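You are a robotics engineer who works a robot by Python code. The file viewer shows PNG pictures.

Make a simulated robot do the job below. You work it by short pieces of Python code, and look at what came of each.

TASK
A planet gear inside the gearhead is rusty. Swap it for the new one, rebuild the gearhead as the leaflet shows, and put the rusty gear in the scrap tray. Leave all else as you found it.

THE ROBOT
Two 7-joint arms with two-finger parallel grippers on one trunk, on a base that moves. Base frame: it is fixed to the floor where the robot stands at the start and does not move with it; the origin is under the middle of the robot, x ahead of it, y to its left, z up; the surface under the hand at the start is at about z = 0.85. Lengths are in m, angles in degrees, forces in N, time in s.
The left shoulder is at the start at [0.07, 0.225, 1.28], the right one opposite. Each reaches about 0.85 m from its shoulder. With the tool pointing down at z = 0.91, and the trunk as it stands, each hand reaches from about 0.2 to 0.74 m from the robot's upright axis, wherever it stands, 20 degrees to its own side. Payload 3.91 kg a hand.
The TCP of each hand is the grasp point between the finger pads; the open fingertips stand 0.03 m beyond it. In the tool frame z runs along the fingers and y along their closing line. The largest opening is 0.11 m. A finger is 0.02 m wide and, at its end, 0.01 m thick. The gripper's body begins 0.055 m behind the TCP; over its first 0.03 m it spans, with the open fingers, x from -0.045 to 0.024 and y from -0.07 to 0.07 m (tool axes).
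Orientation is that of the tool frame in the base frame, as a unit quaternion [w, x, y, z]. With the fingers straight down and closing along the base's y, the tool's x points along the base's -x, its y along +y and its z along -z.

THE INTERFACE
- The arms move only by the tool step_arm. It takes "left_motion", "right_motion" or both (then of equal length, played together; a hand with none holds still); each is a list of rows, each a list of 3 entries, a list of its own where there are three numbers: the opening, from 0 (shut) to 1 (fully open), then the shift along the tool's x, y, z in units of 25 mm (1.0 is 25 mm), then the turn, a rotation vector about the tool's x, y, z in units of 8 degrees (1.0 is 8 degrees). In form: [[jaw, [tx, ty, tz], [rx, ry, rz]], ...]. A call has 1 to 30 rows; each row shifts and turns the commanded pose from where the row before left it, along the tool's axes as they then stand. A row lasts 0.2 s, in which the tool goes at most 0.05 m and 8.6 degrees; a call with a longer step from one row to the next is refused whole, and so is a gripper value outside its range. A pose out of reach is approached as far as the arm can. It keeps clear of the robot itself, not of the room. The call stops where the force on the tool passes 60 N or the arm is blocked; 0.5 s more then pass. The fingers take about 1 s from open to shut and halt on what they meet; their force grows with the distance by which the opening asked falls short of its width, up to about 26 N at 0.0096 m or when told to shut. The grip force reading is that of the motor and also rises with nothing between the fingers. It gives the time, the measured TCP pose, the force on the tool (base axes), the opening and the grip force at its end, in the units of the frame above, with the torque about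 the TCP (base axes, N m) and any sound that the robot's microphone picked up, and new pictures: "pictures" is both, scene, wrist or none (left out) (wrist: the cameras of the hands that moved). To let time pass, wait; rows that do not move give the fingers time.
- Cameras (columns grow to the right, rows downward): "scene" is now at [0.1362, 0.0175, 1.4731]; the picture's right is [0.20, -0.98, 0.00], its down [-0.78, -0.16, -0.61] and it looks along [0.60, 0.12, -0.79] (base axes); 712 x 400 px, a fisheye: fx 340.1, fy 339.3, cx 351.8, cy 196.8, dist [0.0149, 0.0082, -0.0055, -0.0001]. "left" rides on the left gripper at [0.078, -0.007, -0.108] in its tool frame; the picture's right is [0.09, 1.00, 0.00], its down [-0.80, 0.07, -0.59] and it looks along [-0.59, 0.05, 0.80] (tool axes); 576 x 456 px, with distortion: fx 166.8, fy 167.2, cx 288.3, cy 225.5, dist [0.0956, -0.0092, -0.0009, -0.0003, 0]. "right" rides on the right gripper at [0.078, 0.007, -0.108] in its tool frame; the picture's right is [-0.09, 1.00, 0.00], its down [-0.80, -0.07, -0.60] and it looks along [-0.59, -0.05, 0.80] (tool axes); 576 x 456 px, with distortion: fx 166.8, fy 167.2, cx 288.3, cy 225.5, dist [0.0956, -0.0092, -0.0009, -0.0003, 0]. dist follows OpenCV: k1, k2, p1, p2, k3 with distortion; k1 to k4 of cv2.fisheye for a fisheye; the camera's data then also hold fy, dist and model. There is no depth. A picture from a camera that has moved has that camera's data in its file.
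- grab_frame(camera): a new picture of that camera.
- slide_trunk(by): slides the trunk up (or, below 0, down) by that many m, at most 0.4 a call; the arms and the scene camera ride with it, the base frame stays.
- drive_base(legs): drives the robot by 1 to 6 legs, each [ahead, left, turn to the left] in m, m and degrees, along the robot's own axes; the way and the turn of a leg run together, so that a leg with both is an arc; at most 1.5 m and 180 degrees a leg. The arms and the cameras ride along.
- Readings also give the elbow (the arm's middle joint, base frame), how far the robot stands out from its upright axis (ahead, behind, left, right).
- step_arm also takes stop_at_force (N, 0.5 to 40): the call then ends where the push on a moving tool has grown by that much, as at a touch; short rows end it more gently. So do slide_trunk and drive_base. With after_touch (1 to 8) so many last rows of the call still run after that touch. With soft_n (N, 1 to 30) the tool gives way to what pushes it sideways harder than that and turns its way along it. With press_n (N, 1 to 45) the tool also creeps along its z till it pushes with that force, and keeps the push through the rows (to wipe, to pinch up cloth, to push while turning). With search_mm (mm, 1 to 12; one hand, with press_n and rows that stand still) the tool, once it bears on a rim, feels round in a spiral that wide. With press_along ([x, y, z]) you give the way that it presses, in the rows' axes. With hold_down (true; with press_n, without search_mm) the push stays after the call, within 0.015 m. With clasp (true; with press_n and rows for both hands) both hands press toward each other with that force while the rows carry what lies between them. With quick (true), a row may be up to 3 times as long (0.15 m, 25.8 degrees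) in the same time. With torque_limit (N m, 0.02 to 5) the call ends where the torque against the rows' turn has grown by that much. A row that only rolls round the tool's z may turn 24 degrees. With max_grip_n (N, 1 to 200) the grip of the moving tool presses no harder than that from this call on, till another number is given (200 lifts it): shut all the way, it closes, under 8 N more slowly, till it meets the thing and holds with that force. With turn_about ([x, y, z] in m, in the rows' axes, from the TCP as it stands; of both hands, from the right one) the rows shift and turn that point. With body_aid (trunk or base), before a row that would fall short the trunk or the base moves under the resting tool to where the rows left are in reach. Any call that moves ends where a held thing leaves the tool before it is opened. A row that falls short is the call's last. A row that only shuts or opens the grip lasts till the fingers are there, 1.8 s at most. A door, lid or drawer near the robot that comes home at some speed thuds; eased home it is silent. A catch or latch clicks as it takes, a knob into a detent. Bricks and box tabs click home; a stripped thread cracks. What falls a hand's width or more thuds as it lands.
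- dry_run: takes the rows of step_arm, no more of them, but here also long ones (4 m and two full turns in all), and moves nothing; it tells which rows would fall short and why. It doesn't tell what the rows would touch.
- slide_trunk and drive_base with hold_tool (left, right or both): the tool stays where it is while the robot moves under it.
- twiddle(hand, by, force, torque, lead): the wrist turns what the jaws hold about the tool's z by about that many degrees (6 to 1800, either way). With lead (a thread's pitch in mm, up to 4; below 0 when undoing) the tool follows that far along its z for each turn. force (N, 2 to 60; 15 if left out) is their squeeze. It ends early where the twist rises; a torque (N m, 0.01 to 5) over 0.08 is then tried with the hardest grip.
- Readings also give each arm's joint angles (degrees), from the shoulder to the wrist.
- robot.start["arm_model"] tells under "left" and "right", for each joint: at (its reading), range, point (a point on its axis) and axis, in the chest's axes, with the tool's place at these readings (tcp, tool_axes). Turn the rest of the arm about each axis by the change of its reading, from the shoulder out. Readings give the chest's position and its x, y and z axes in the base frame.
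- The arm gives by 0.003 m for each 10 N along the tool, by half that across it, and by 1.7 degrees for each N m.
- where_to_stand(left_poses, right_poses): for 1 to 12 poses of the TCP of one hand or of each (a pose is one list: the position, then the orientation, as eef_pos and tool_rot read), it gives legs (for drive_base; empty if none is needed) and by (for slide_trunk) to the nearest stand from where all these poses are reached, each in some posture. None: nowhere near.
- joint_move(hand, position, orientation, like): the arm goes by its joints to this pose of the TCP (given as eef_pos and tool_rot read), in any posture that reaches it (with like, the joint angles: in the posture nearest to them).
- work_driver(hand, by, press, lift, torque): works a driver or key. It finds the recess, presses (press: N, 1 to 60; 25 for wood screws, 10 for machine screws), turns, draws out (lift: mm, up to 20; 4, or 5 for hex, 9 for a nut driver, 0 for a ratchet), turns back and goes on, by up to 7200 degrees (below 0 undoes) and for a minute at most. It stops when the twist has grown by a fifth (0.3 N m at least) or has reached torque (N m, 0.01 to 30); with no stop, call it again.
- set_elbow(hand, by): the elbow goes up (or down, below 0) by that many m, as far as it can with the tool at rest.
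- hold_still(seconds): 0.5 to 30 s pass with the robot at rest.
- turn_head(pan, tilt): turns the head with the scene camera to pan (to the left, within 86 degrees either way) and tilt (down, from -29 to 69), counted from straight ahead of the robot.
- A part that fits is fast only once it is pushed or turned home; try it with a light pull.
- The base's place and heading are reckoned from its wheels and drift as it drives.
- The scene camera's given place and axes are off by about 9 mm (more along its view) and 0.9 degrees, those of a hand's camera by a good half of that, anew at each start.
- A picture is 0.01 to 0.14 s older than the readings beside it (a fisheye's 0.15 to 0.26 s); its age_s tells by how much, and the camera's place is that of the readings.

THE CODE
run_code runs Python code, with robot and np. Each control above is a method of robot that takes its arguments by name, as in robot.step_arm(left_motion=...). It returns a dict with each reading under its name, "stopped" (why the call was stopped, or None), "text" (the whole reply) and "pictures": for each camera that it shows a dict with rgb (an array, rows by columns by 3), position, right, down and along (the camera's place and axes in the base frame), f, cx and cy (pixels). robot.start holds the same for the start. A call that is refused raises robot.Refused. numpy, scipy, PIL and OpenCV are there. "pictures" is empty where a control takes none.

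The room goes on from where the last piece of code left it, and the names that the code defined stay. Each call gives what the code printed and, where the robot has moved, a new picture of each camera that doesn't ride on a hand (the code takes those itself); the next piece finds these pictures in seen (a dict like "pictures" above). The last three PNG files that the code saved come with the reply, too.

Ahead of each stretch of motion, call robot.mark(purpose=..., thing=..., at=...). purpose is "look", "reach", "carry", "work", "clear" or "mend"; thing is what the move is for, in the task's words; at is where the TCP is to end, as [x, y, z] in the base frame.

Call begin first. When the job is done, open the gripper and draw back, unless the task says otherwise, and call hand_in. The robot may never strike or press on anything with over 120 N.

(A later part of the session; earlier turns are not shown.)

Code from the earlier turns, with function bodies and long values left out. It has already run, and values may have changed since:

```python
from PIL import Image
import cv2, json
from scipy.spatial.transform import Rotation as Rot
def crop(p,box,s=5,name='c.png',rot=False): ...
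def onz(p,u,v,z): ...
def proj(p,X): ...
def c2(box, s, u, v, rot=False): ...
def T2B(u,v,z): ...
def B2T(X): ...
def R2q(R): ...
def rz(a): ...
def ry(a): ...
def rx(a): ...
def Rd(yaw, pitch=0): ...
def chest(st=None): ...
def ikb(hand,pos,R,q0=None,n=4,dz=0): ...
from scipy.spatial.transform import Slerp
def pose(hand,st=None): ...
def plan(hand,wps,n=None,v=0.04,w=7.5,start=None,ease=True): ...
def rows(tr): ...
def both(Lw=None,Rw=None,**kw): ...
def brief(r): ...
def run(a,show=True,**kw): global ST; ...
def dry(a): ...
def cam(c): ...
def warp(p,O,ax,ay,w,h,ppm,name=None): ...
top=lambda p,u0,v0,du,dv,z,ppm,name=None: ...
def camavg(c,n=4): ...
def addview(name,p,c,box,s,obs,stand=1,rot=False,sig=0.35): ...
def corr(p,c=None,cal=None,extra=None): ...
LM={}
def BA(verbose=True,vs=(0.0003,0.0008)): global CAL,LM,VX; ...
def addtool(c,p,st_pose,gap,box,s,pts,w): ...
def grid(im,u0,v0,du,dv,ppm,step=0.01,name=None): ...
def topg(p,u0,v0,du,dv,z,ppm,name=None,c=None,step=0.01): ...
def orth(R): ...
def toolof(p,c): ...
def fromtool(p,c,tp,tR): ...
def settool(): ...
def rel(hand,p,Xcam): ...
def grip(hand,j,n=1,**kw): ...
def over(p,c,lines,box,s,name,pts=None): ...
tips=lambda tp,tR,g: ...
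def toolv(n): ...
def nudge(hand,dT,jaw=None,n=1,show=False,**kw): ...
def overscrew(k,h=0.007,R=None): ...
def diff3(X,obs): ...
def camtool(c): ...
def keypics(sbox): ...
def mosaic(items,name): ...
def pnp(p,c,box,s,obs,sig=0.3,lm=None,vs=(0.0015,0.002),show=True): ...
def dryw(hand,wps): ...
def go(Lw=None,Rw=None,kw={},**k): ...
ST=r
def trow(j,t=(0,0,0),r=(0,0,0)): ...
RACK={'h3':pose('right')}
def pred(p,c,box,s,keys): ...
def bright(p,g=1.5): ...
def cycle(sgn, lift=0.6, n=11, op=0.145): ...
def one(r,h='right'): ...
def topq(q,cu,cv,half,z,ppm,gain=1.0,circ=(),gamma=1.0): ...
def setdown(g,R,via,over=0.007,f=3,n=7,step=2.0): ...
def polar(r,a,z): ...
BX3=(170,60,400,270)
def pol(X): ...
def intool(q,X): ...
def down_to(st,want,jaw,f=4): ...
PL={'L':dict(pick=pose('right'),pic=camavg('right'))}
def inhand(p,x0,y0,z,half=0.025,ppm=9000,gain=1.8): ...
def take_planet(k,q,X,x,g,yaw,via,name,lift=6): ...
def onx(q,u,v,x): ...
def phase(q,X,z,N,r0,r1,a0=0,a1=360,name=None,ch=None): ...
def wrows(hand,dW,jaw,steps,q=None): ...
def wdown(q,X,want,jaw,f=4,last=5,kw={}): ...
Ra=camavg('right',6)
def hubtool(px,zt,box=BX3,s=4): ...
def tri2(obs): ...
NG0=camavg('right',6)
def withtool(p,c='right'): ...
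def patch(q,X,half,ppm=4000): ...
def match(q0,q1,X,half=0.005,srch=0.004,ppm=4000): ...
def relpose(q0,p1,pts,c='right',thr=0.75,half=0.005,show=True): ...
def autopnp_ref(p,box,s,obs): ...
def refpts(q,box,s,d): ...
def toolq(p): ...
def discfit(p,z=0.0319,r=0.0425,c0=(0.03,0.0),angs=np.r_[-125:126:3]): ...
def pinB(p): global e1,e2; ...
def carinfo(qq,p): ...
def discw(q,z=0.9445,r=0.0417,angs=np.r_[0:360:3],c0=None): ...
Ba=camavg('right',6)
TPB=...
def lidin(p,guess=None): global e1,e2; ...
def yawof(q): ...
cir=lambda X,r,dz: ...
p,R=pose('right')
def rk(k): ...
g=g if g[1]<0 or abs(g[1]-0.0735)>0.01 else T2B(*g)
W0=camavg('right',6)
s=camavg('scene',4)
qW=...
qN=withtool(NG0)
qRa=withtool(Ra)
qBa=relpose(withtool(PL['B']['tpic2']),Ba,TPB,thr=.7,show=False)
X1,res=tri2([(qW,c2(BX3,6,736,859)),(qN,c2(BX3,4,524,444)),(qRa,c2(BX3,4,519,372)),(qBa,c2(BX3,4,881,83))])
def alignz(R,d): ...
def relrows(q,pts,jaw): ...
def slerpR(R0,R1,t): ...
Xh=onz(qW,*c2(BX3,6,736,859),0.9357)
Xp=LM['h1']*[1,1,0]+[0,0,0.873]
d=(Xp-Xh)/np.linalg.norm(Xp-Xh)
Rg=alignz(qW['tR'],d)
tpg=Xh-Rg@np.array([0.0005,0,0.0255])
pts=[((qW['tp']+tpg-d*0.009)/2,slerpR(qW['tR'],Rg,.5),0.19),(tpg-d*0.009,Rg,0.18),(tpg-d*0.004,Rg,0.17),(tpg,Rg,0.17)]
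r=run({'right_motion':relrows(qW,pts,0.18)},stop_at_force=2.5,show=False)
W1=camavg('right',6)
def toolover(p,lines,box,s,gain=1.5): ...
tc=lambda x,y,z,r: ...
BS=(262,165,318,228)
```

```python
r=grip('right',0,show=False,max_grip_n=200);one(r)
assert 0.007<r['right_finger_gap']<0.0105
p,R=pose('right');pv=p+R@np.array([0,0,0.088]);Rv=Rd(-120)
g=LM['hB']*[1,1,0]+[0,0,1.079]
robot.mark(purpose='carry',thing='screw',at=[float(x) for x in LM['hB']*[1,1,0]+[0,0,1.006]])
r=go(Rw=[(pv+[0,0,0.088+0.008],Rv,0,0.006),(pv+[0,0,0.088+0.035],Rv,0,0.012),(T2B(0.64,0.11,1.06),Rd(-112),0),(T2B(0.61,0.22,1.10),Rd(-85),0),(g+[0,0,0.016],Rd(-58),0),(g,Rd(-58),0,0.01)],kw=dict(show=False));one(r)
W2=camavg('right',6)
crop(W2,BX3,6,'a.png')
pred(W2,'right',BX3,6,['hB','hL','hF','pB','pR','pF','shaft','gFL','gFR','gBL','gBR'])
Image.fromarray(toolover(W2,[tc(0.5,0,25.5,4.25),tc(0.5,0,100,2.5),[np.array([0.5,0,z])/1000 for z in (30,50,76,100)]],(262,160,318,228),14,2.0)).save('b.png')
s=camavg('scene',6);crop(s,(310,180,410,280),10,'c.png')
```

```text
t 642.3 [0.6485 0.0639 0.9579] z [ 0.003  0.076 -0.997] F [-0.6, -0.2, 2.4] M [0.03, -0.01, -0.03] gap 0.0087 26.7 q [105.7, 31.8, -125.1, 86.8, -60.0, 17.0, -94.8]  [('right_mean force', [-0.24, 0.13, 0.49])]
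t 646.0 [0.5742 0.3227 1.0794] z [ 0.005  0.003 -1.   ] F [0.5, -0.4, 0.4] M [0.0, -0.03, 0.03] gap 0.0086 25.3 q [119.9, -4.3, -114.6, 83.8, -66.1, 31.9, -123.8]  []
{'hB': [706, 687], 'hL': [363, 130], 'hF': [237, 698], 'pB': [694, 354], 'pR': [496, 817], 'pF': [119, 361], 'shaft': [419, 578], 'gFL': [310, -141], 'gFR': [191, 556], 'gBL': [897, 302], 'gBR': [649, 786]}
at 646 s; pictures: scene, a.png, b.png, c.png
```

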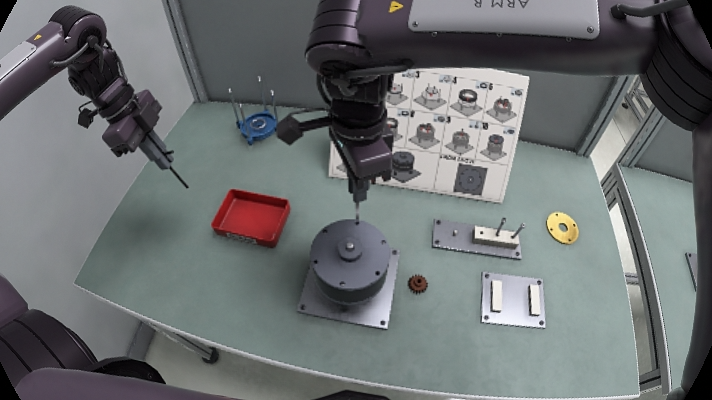

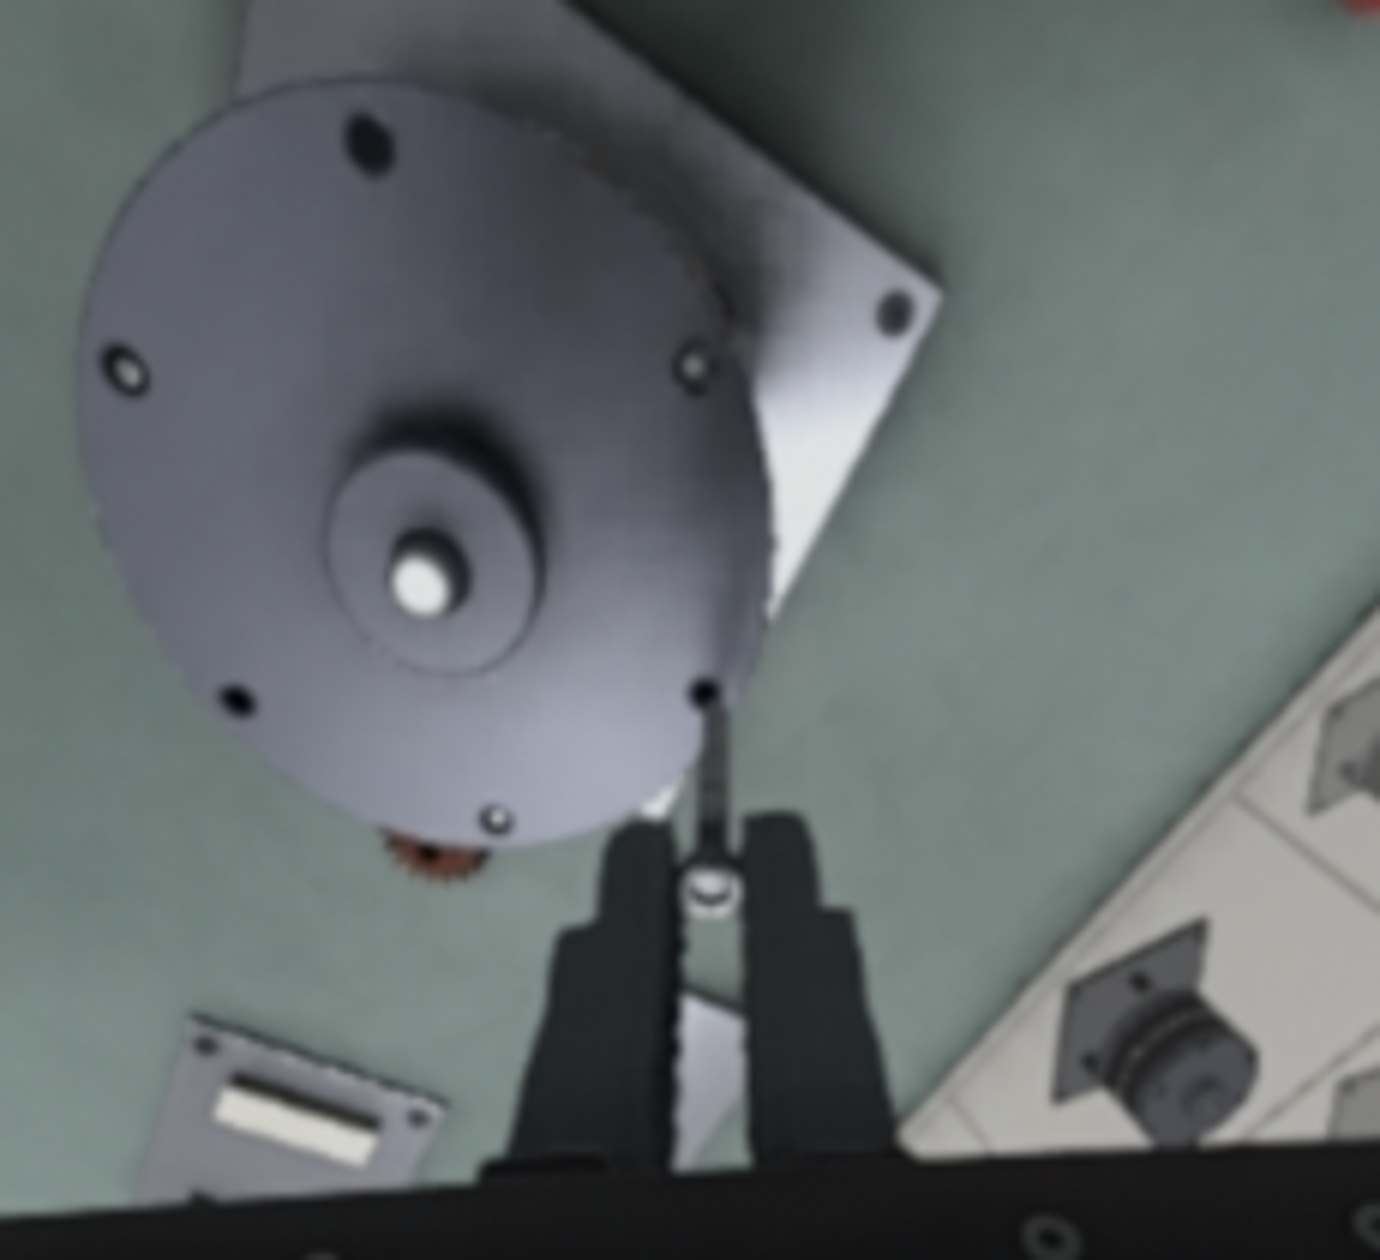

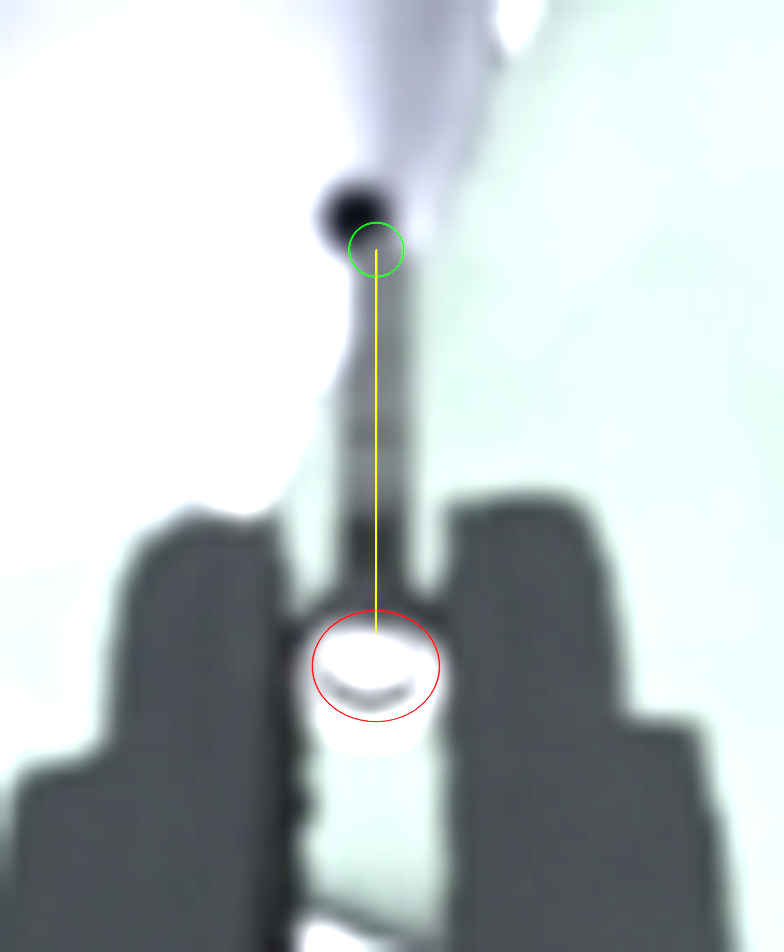

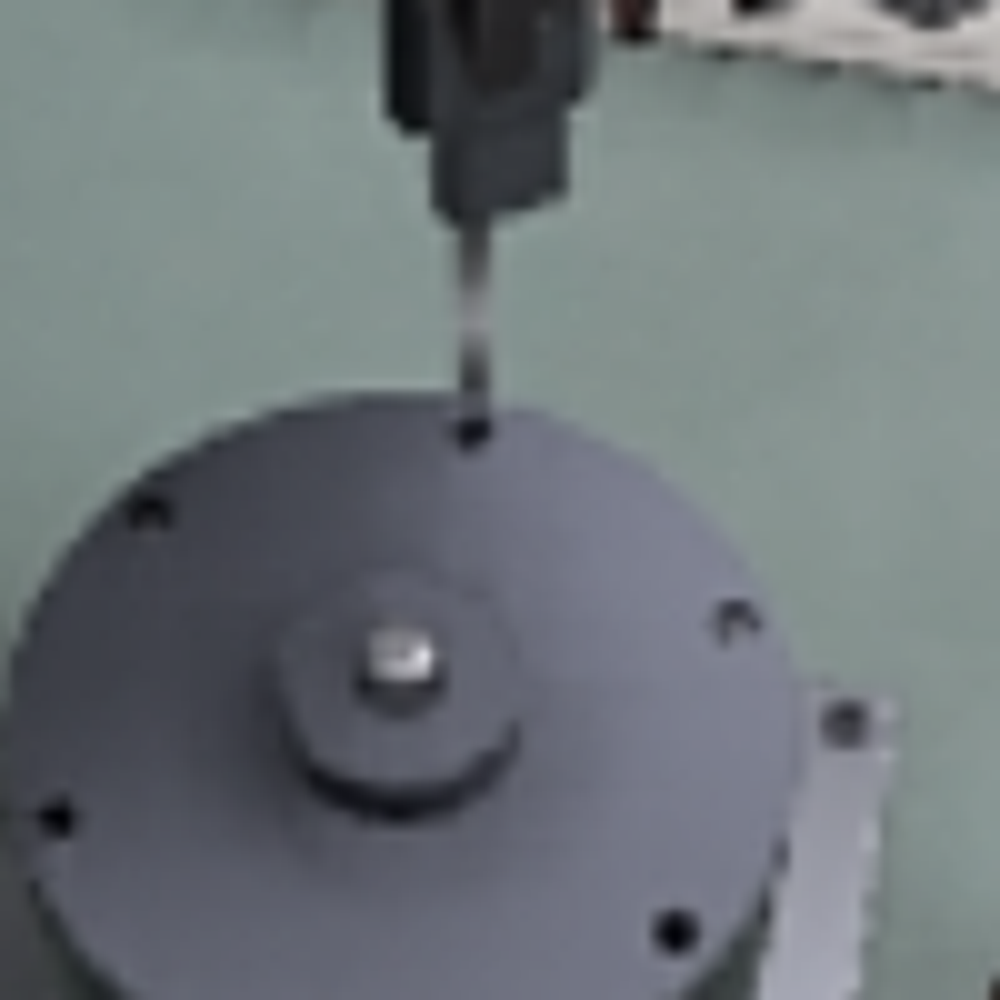

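```python
qW=pnp(W2,'right',BX3,6,{'hB':(704,693),'hL':(369,146),'hF':(237,700),'pB':(693,367),'pR':(496,818),'pF':(125,368),'gBL':(895,313)},vs=(.003,.003))
BS=(262,160,318,228)
Xhole=onz(qW,*c2(BS,14,358,217),0.9723);print(B2T(Xhole).round(4),intool(qW,Xhole).round(2),B2T(qW['tR'][:,2]).round(4))
def shankprof(p,zs,x0=0.0):
    q=toolq(p);g=p['rgb'].astype(np.float32).mean(2);out=[]
    ys=np.arange(-7,7.01,0.1)
    for z in zs:
        uv=proj(q,np.c_[np.full(len(ys),x0),ys,np.full(len(ys),z)]/1000).astype(np.float32);v=cv2.remap(g,uv[None,:,0],uv[None,:,1],cv2.INTER_CUBIC)[0]
        d=np.gradient(cv2.GaussianBlur(v[None],(0,0),3)[0]);a=ys[:70][np.abs(d[:70]).argmax()];b=ys[70:][np.abs(d[70:]).argmax()];out.append((z,round((a+b)/2,2),round(b-a,1)))
    return out
print(shankprof(W2,[45,55,65,75,85,92]))
crop(W2,(278,165,300,190),40,'a.png');crop(s,(347,198,367,230),30,'b.png')
```

```text
pnp res [-0.1, -0.0, -0.1, -0.2, 0.4, 0.2, -0.0, -0.1, -0.1, 0.2, 0.1, 0.1, -0.1, -0.1] d mm [0.  1.8 1.9] TCP [0.5747 0.3229 1.081 ]
[0.5733 0.3226 0.9723] [  0.43  -1.71 108.72] [ 0.0022  0.0021 -1.    ]
[(45, np.float64(-0.0), np.float64(5.2)), (55, np.float64(-0.0), np.float64(5.8)), (65, np.float64(0.1), np.float64(5.8)), (75, np.float64(0.05), np.float64(5.9)), (85, np.float64(0.6), np.float64(5.2)), (92, np.float64(0.6), np.float64(5.4))]
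at 646 s; pictures: a.png, b.png
```

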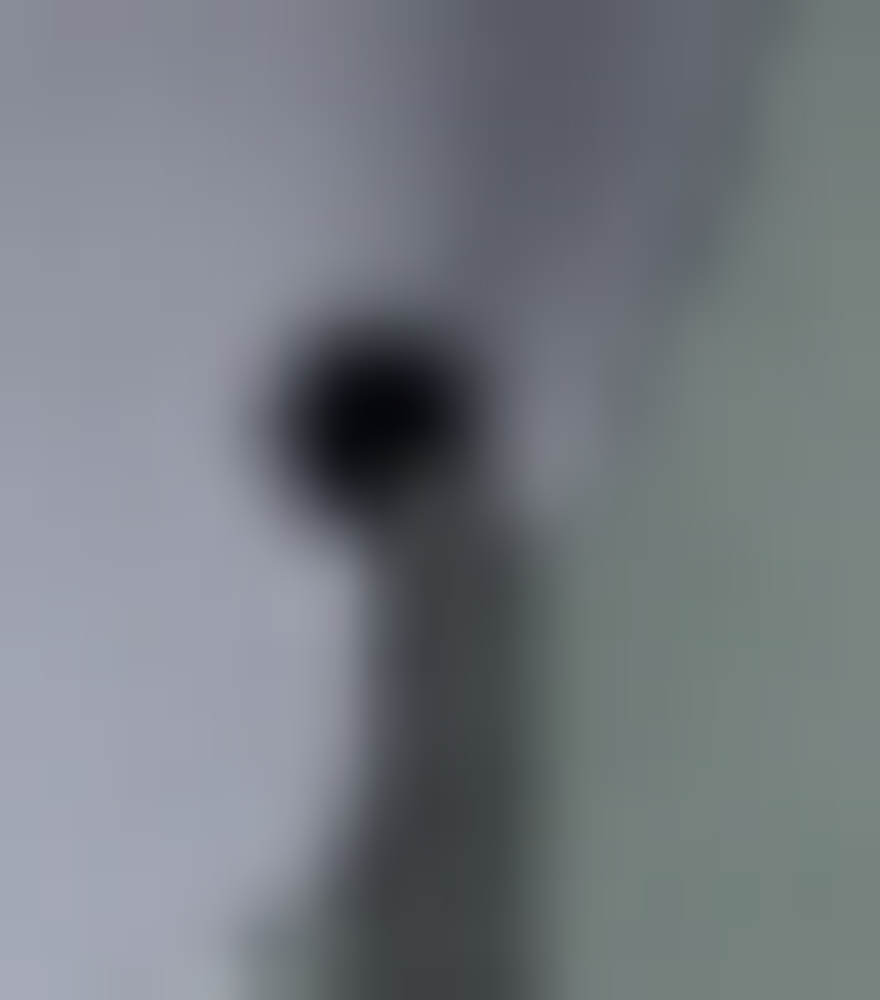

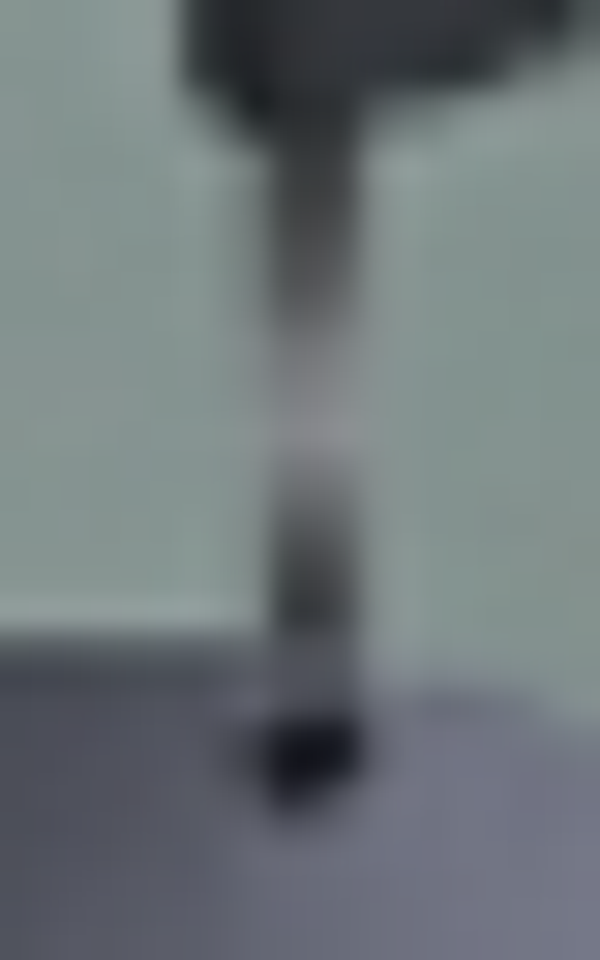

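```python
r=run({'right_motion':[trow(0,(1.2,-2.1,2)),trow(0,(0,0,3))]+[trow(0,(0,0,2))]*5},stop_at_force=2.5,show=False);one(r)
if not r['stopped']:
    r=run({'right_motion':[trow(0,(0,0,5))]*11+[trow(0,(0,0,1.5))]*7},stop_at_force=3,show=False);one(r)
W3=camavg('right',6)
crop(W3,BX3,6,'a.png')
pred(W3,'right',BX3,6,['hB','hL','hF','pB','pR','pF','shaft','gFL','gFR','gBL','gBR'])
s=camavg('scene',6);crop(s,(310,180,410,280),10,'c.png')
```

```text
t 647.8 [0.5726 0.3237 1.0627] z [ 0.005  0.003 -1.   ] F [0.6, 0.1, 0.5] M [-0.01, 0.0, -0.03] gap 0.0086 25.2 q [118.3, -4.3, -115.2, 84.5, -65.1, 30.1, -123.0]  []
t 651.4 [0.5728 0.3233 1.0041] z [ 0.007  0.002 -1.   ] F [1.6, -0.5, -0.1] M [-0.01, -0.08, -0.04] gap 0.0086 26.2 q [111.9, -5.7, -118.8, 83.6, -61.1, 24.3, -122.1] stopped in row 15 (right hand): the force on the tool changed by as much as was asked; the commanded pose now lies on the row's line, as far along as the tool got []
{'hB': [715, 863], 'hL': [186, 102], 'hF': [72, 880], 'pB': [701, 436], 'pR': [436, 1016], 'pF': [-156, 441], 'shaft': [298, 758], 'gFL': [171, -262], 'gFR': [71, 641], 'gBL': [956, 334], 'gBR': [642, 900]}
at 651 s; pictures: scene, a.png, c.png
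```

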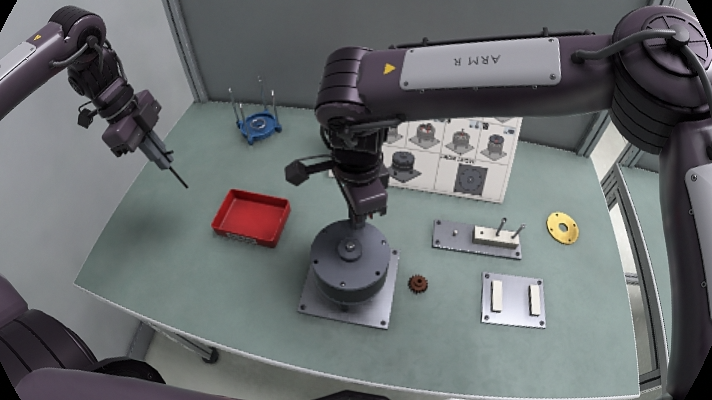

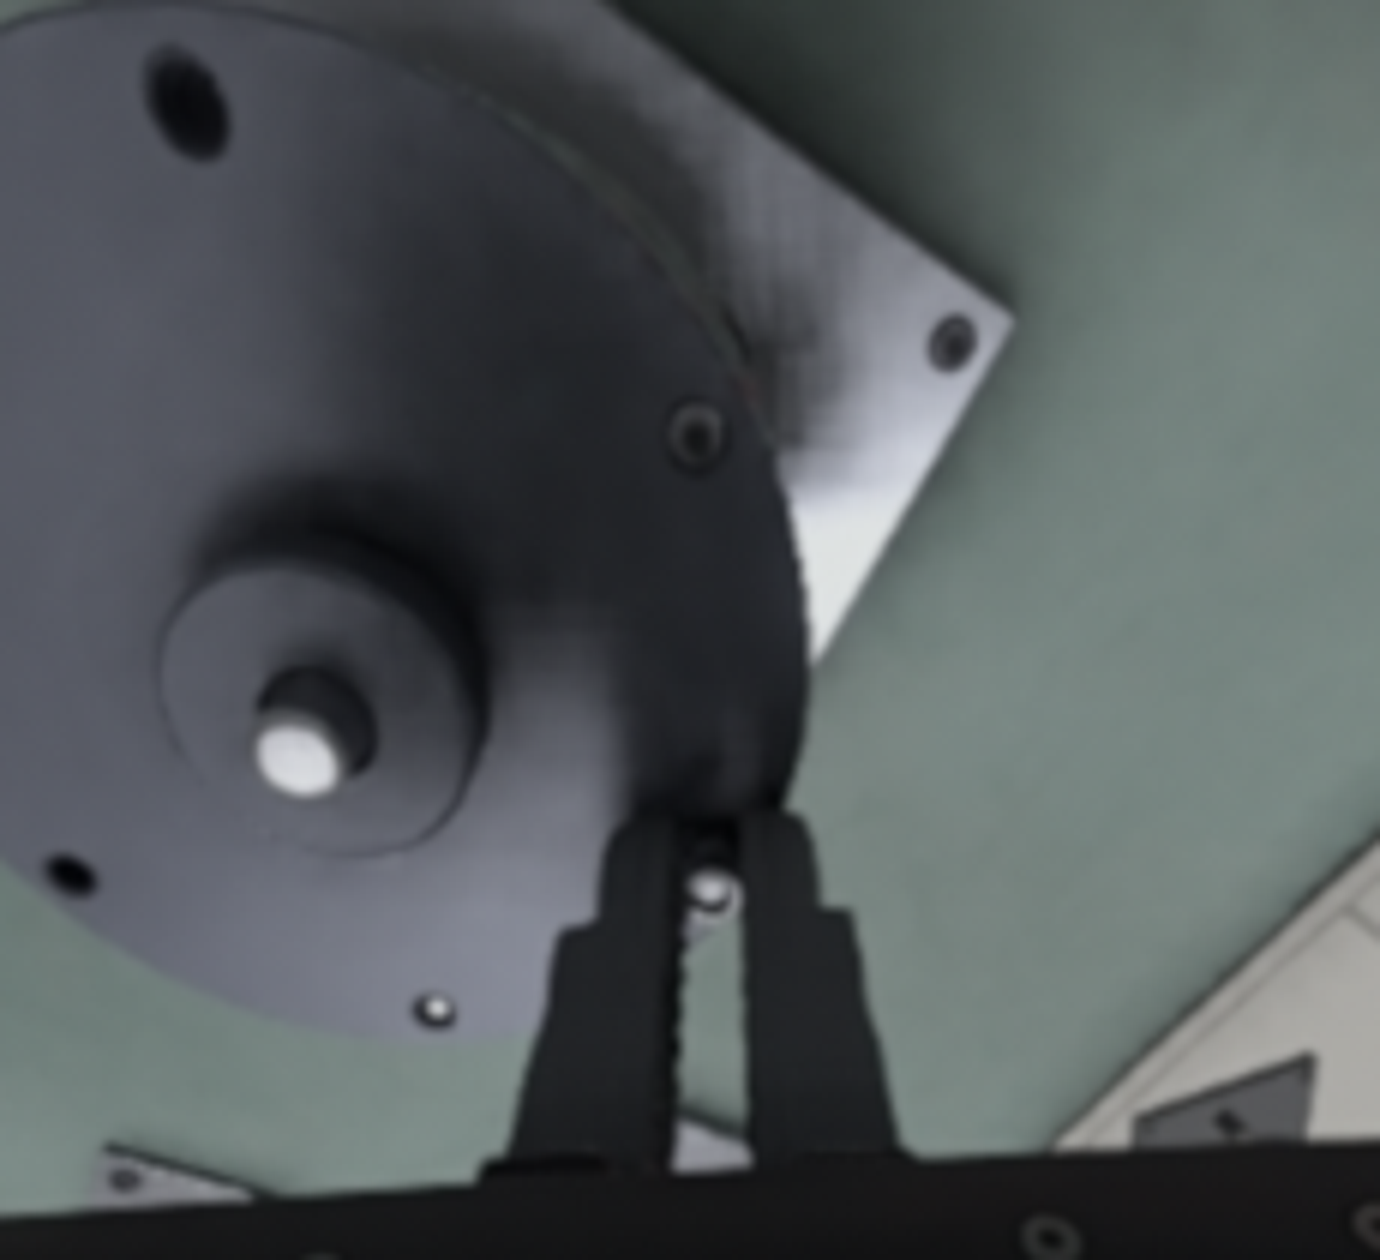

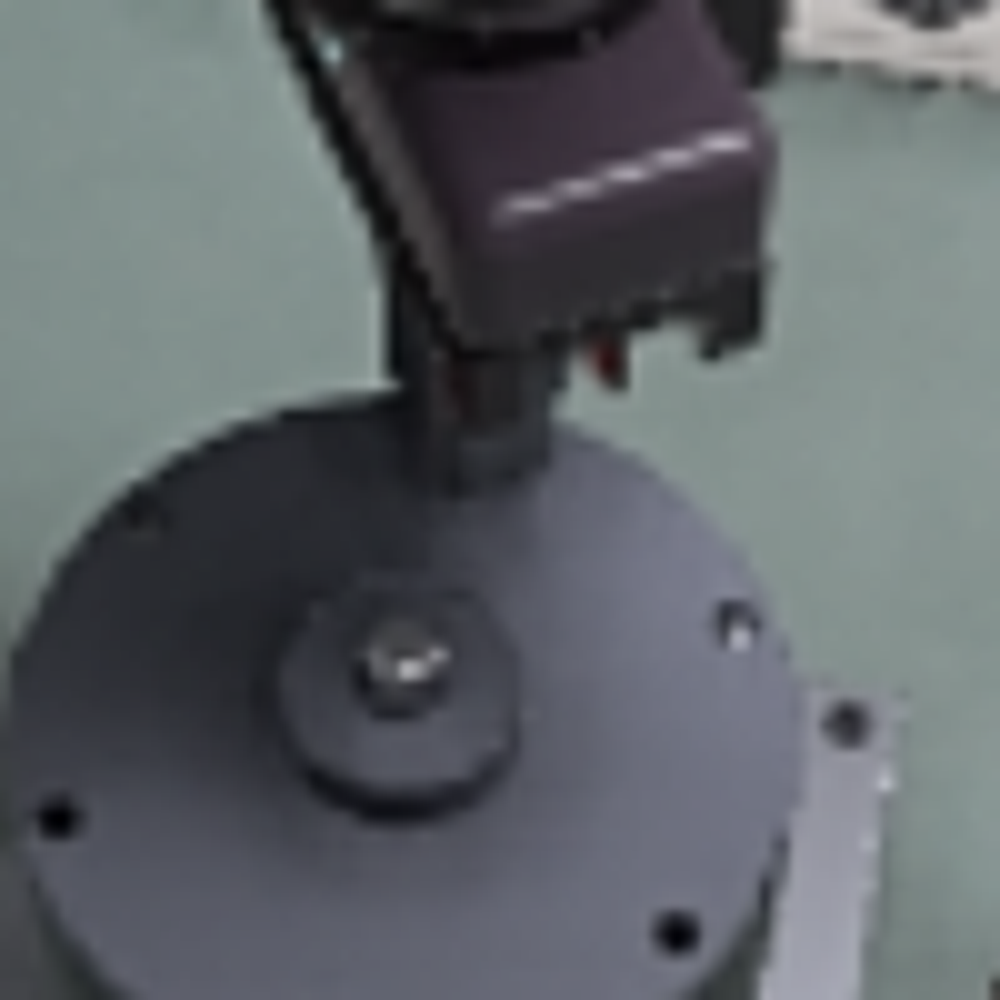

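```python
qW=pnp(W3,'right',BX3,6,{'hL':(187,102),'hF':(71,874),'pB':(695,435),'pR':(434,1011),'gBL':(951,343)},vs=(.003,.003))
print('hole in tool',intool(qW,LM['hB']).round(2),intool(qW,Xhole).round(2),'z',B2T(qW['tR'][:,2]).round(4),yawof(qW))
print('head',hubtool((711,892),0.0245,BX3,6),hubtool((711,892),0.0255,BX3,6))
print(ST['right joints allow a turn about the tool\'s z of'])
Image.fromarray(toolover(W3,[tc(1.1,0,25,4.25)],(272,185,306,225),22,1.6)).save('b.png')
```

```text
pnp res [0.1, 0.1, -0.0, 0.1, 0.0, 0.0, -0.2, 0.0, -0.0, -0.7] d mm [ 0.7 -0.5  1.8] TCP [0.5735 0.3219 1.006 ]
hole in tool [ 0.67 -0.48 33.65] [6.100e-01 1.000e-02 3.365e+01] z [ 0.0031  0.0047 -1.    ] 122.05
head [-0.  -0.3 24.5] [-0.6 -0.4 25.5]
[300.0, -60.0]
at 651 s; pictures: b.png
```

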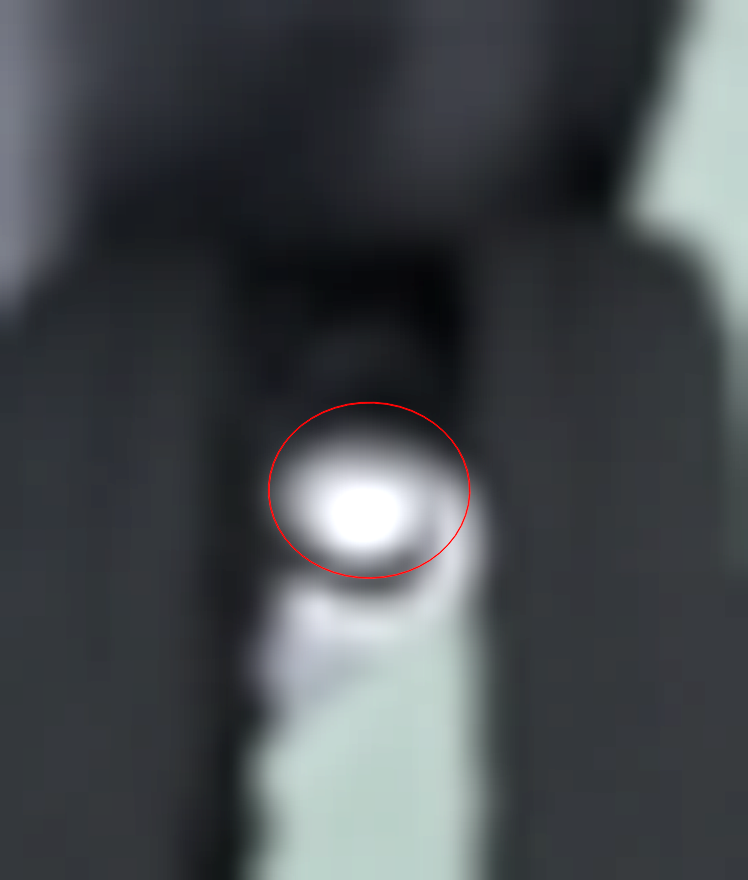

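```python
robot.mark(purpose='work',thing='screw',at=[float(x) for x in LM['hB']*[1,1,0]+[0,0,1.001]])
r=run({'right_motion':[trow(0.145),trow(0.145,(-0.45,-0.25,-1.1)),trow(0)]},max_grip_n=15,show=False);one(r)
W4=camavg('right',4)
r=run({'right_motion':[trow(0,r=(0,0,8))]+[trow(0,r=(0,0,24))]*11},press_n=2.5,max_grip_n=15,torque_limit=0.15,show=False);one(r);print(r['text'][:300])
W5=camavg('right',6)
Image.fromarray(np.hstack([toolover(x,[tc(1.1,0,25.8,4.25)],(272,185,306,225),20,1.6) for x in (W4,W5)])).save('b.png')
crop(W5,BX3,6,'a.png')
pred(W5,'right',BX3,6,['hB','hL','hF','pB','pR','pF','shaft','gFL','gFR','gBL','gBR'])
```

```text
t 653.0 [0.5732 0.3233 1.0056] z [ 0.004 -0.001 -1.   ] F [1.1, 0.5, 1.0] M [0.04, 0.0, -0.04] gap 0.0088 16.8 q [112.0, -5.9, -118.8, 83.3, -61.3, 24.7, -122.3]  []
t 656.3 [0.5725 0.3226 1.0052] z [ 0.004 -0.003 -1.   ] F [1.3, -2.9, 3.1] M [-0.07, -0.04, -0.01] gap 0.0086 16.3 q [93.4, -1.4, -95.8, 76.3, -85.0, 4.2, 137.4]  []
time: 656.3
left_eef_pos: [0.7816, 0.42, 1.0898]
left_tool_rot: [0.08, 0.78, 0.612, -0.103]
left_ft_force: [0.1, -0.9, -0.2]
left_wrist_torque: [0.02, -0.01, 0.0]
left_finger_gap: 0.0048
left_gripper_force: 26.0
left_joint angles: [142.4, 70.2, -143.6, 90.8, -80.5, 29.3, 23.9]
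left_elbow: [0.5224, 0
{'hB': [720, 847], 'hL': [1421, 422], 'hF': [648, -129], 'pB': [1092, 824], 'pR': [471, 510], 'pF': [1309, -221], 'shaft': [959, 524], 'gFL': [1423, 117], 'gFR': [668, -542], 'gBL': [941, 810], 'gBR': [401, 547]}
at 656 s; pictures: scene, b.png, a.png
```

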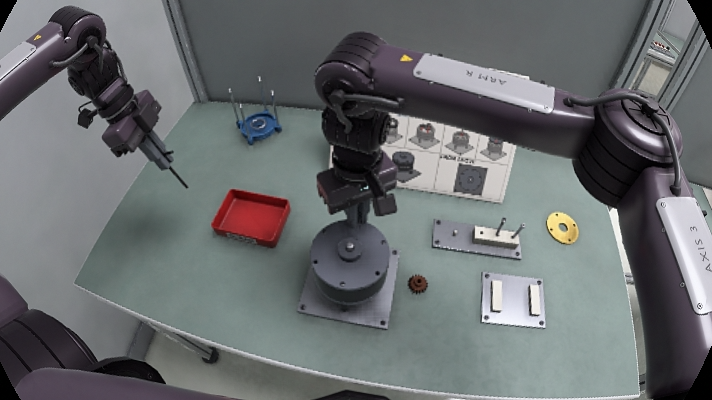

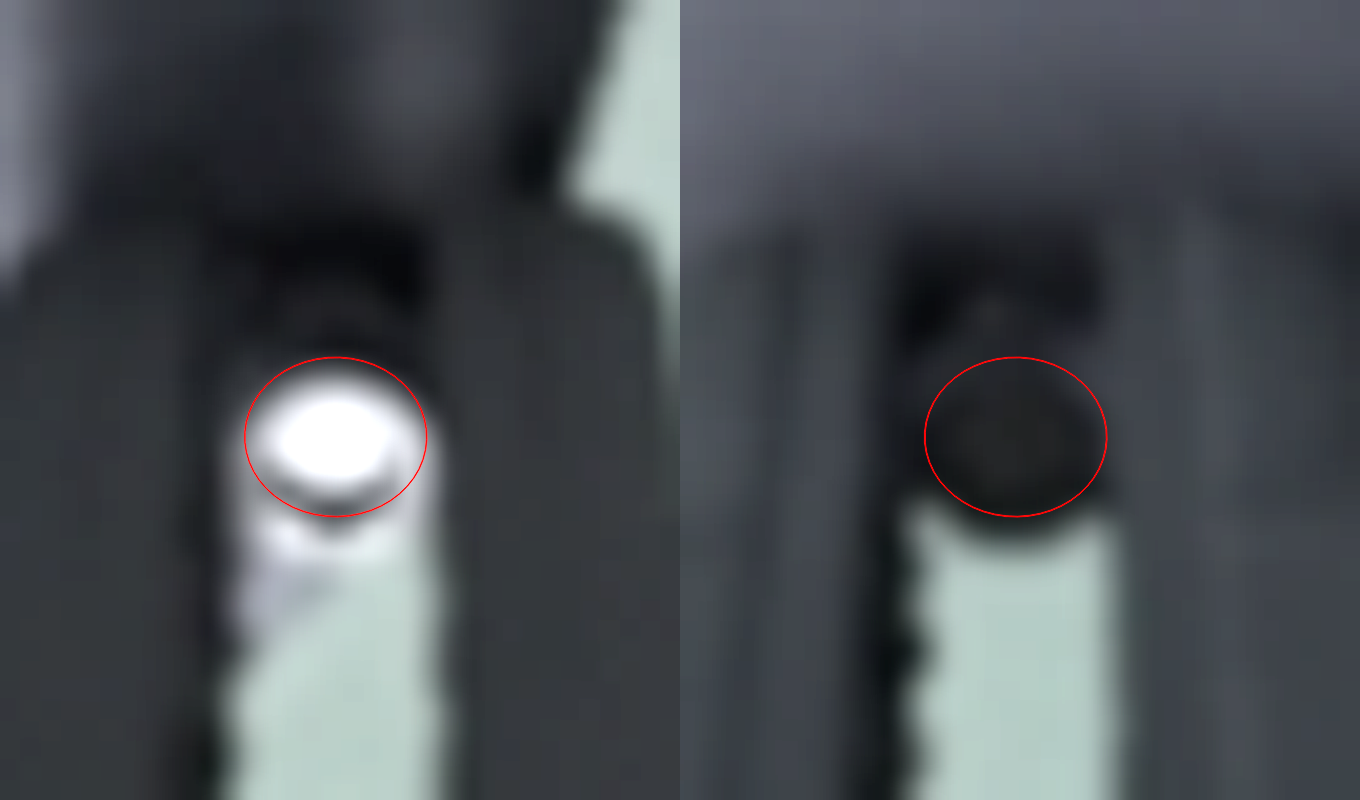

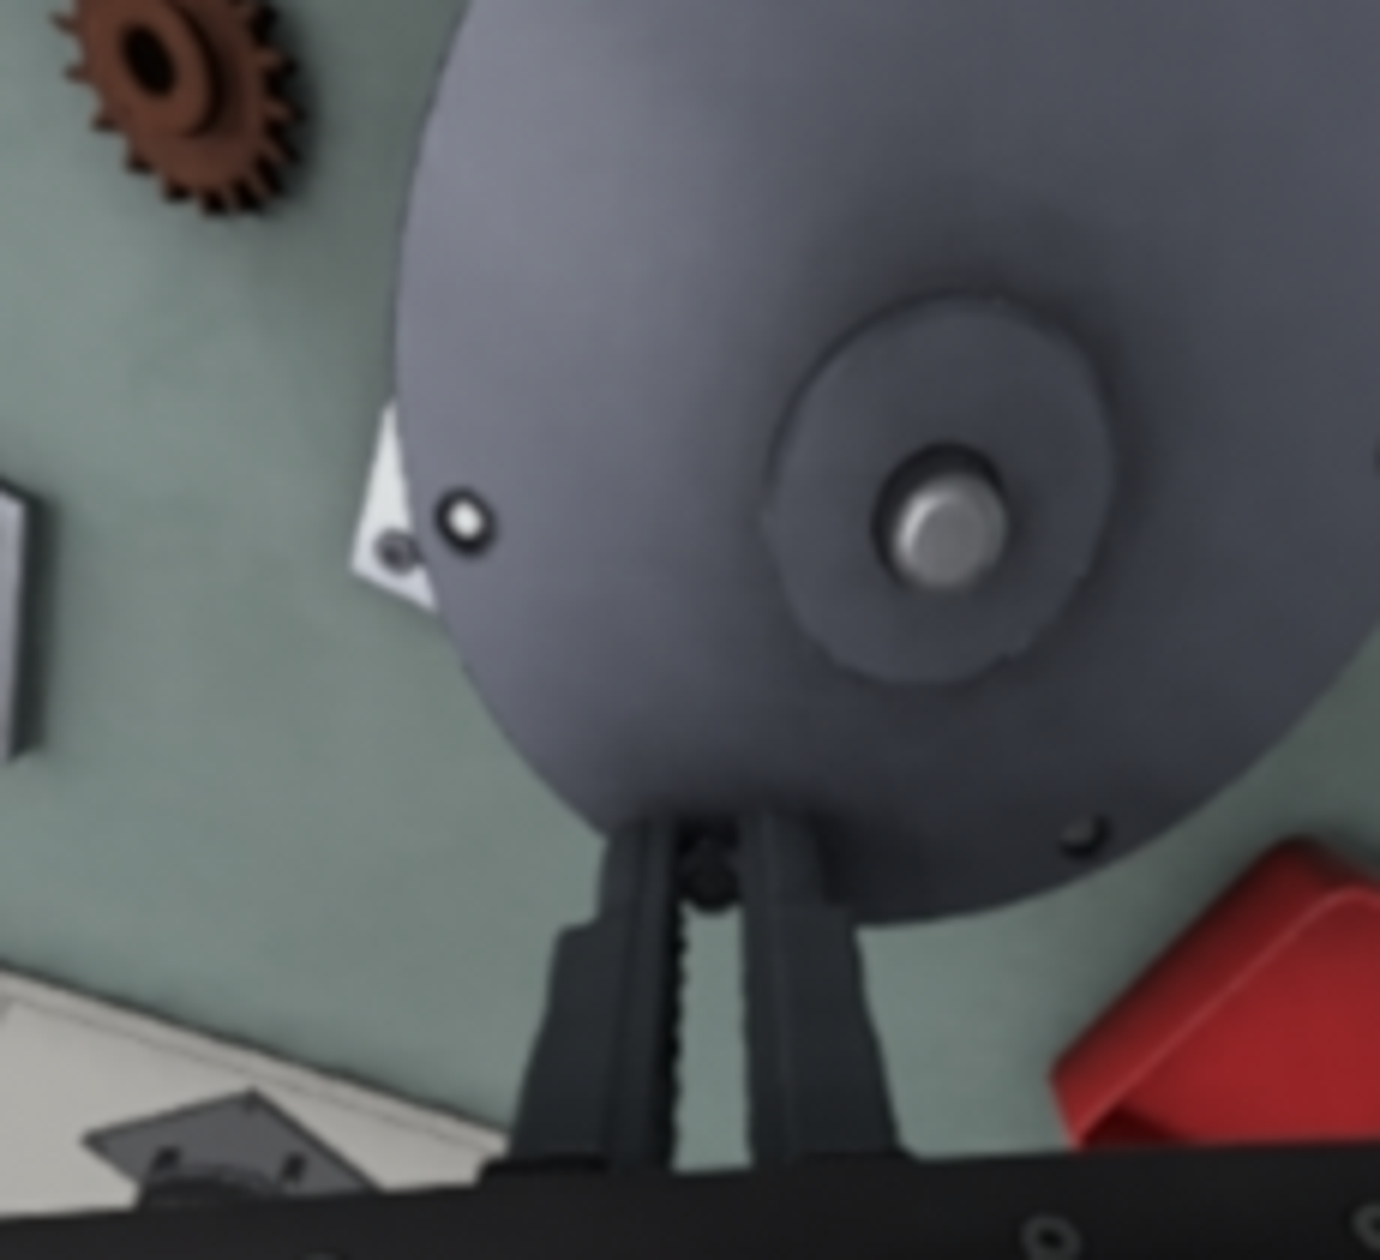

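```python
r=run({'right_motion':cycle(+1,lift=0.2)},max_grip_n=15,show=False);one(r)
r=run({'right_motion':[trow(0,(0,0,-0.7))]*3},stop_at_force=3,max_grip_n=15,show=False);one(r)
W6=camavg('right',6)
Image.fromarray(np.hstack([toolover(x,[tc(1.1,0,25.8,4.25)],(272,185,306,225),20,2.6) for x in (W5,W6)])).save('b.png')
```

```text
t 663.2 [0.5736 0.3222 1.0045] z [ 0.002 -0.004 -1.   ] F [1.2, -1.2, -0.5] M [-0.01, -0.03, -0.02] gap 0.0088 16.6 q [104.5, -3.4, -110.1, 80.3, -71.7, 17.4, 143.7]  []
t 664.5 [0.5736 0.3222 1.0045] z [-0.001 -0.003 -1.   ] F [1.7, 0.1, -0.8] M [0.02, -0.06, 0.0] gap 0.0088 17.0 q [104.4, -3.3, -110.0, 80.3, -71.7, 17.4, 143.5] stopped in row 3 (right hand): the force on the tool changed by as much as was asked; the commanded pose now lies on the row's line, as far along as the tool got []
at 665 s; pictures: scene, b.png
```

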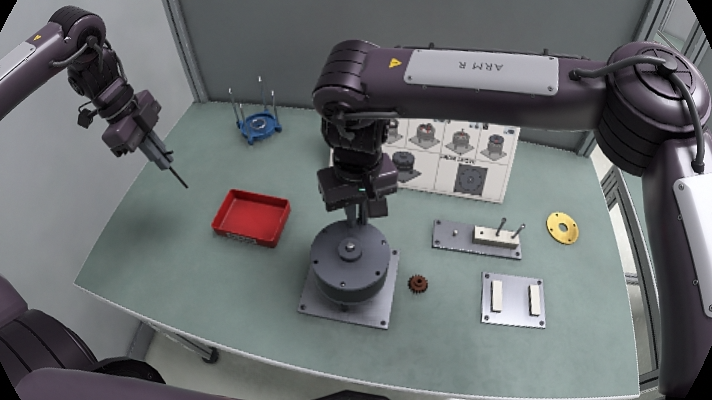

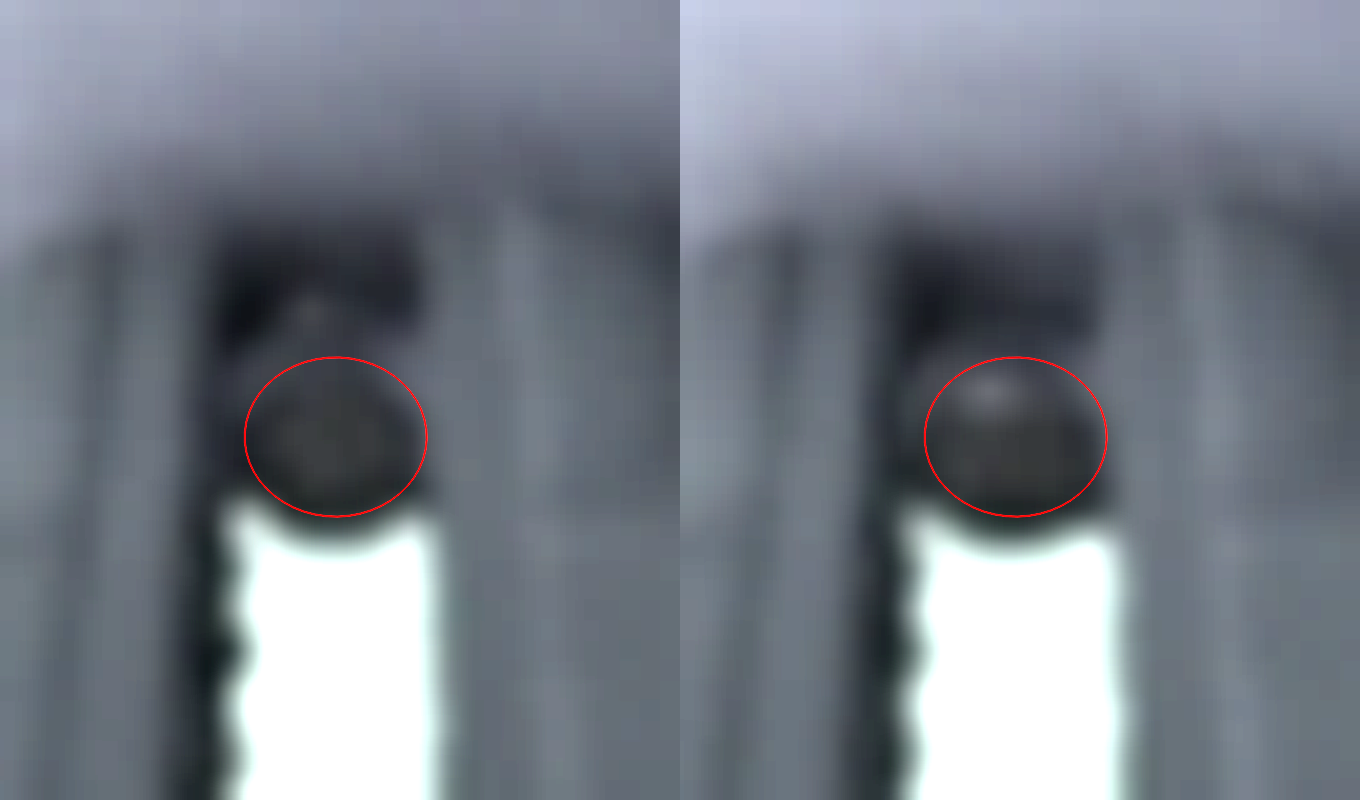

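```python
def backpart(dz=0.6,n=11,op=0.145): return [trow(op),trow(op,(0,0,dz),(0,0,-8))]+[trow(op,r=(0,0,-24))]*n+[trow(0)]
def fwdpart(n=11): return [trow(0,r=(0,0,24))]*n+[trow(0,r=(0,0,8))]
for i in range(3):
    r=run({'right_motion':cycle(+1,lift=0.6)},max_grip_n=15,show=False);one(r)
    if r['stopped']: break
for i in range(3):
    r=run({'right_motion':backpart(0.6 if i<2 else 0.2)},max_grip_n=15,show=False)
    r=run({'right_motion':fwdpart()},max_grip_n=15,torque_limit=0.07,show=False);one(r)
    if r['stopped']: break
W7=camavg('right',6)
crop(W7,BX3,6,'a.png')
pred(W7,'right',BX3,6,['hB','hL','hF','pB','pR','pF','shaft','gFL','gFR','gBL','gBR'])
```

```text
t 671.8 [0.5726 0.3232 1.0024] z [ 0.003 -0.001 -1.   ] F [1.1, -2.8, 0.1] M [-0.05, 0.02, -0.03] gap 0.0087 16.1 q [104.4, -3.4, -109.7, 80.4, -72.0, 17.2, 143.9]  []
t 678.8 [0.571  0.3211 1.0023] z [ 0.001 -0.002 -1.   ] F [1.2, -2.2, -0.1] M [-0.05, -0.01, 0.01] gap 0.0088 16.8 q [103.8, -3.2, -109.5, 80.5, -72.1, 16.4, 143.9]  []
t 686.0 [0.5727 0.3243 1.0014] z [ 0.004 -0.003 -1.   ] F [1.8, 0.2, 0.2] M [0.01, -0.01, -0.03] gap 0.0086 14.3 q [104.5, -3.3, -109.9, 80.6, -71.7, 17.2, 143.7]  []
t 693.2 [0.5712 0.3227 1.0001] z [ 0.002 -0.004 -1.   ] F [2.0, 0.1, 0.4] M [0.0, -0.03, -0.02] gap 0.009 14.9 q [103.0, -3.1, -109.0, 80.1, -72.8, 15.7, 143.2]  []
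t 701.2 [0.5708 0.3223 1.0003] z [ 0.004 -0.    -1.   ] F [1.2, -2.2, 0.9] M [-0.08, 0.01, 0.05] gap 0.0091 15.6 q [103.9, -3.2, -110.2, 80.6, -71.3, 16.7, 144.0]  []
t 706.3 [0.572  0.3223 1.0012] z [ 0.008 -0.006 -1.   ] F [2.0, -0.8, 2.8] M [-0.02, -0.05, -0.03] gap 0.0088 14.2 q [112.8, -6.6, -120.6, 83.6, -59.4, 25.5, -89.0] stopped in row 3 (right hand): the torque grew by the amount asked; the commanded pose is now the measured one []
{'hB': [706, 865], 'hL': [-27, 547], 'hF': [267, 1128], 'pB': [444, 524], 'pR': [573, 1108], 'pF': [-40, 906], 'shaft': [291, 973], 'gFL': [-22, 267], 'gFR': [267, 930], 'gBL': [759, 217], 'gBR': [783, 899]}
at 706 s; pictures: scene, a.png
```

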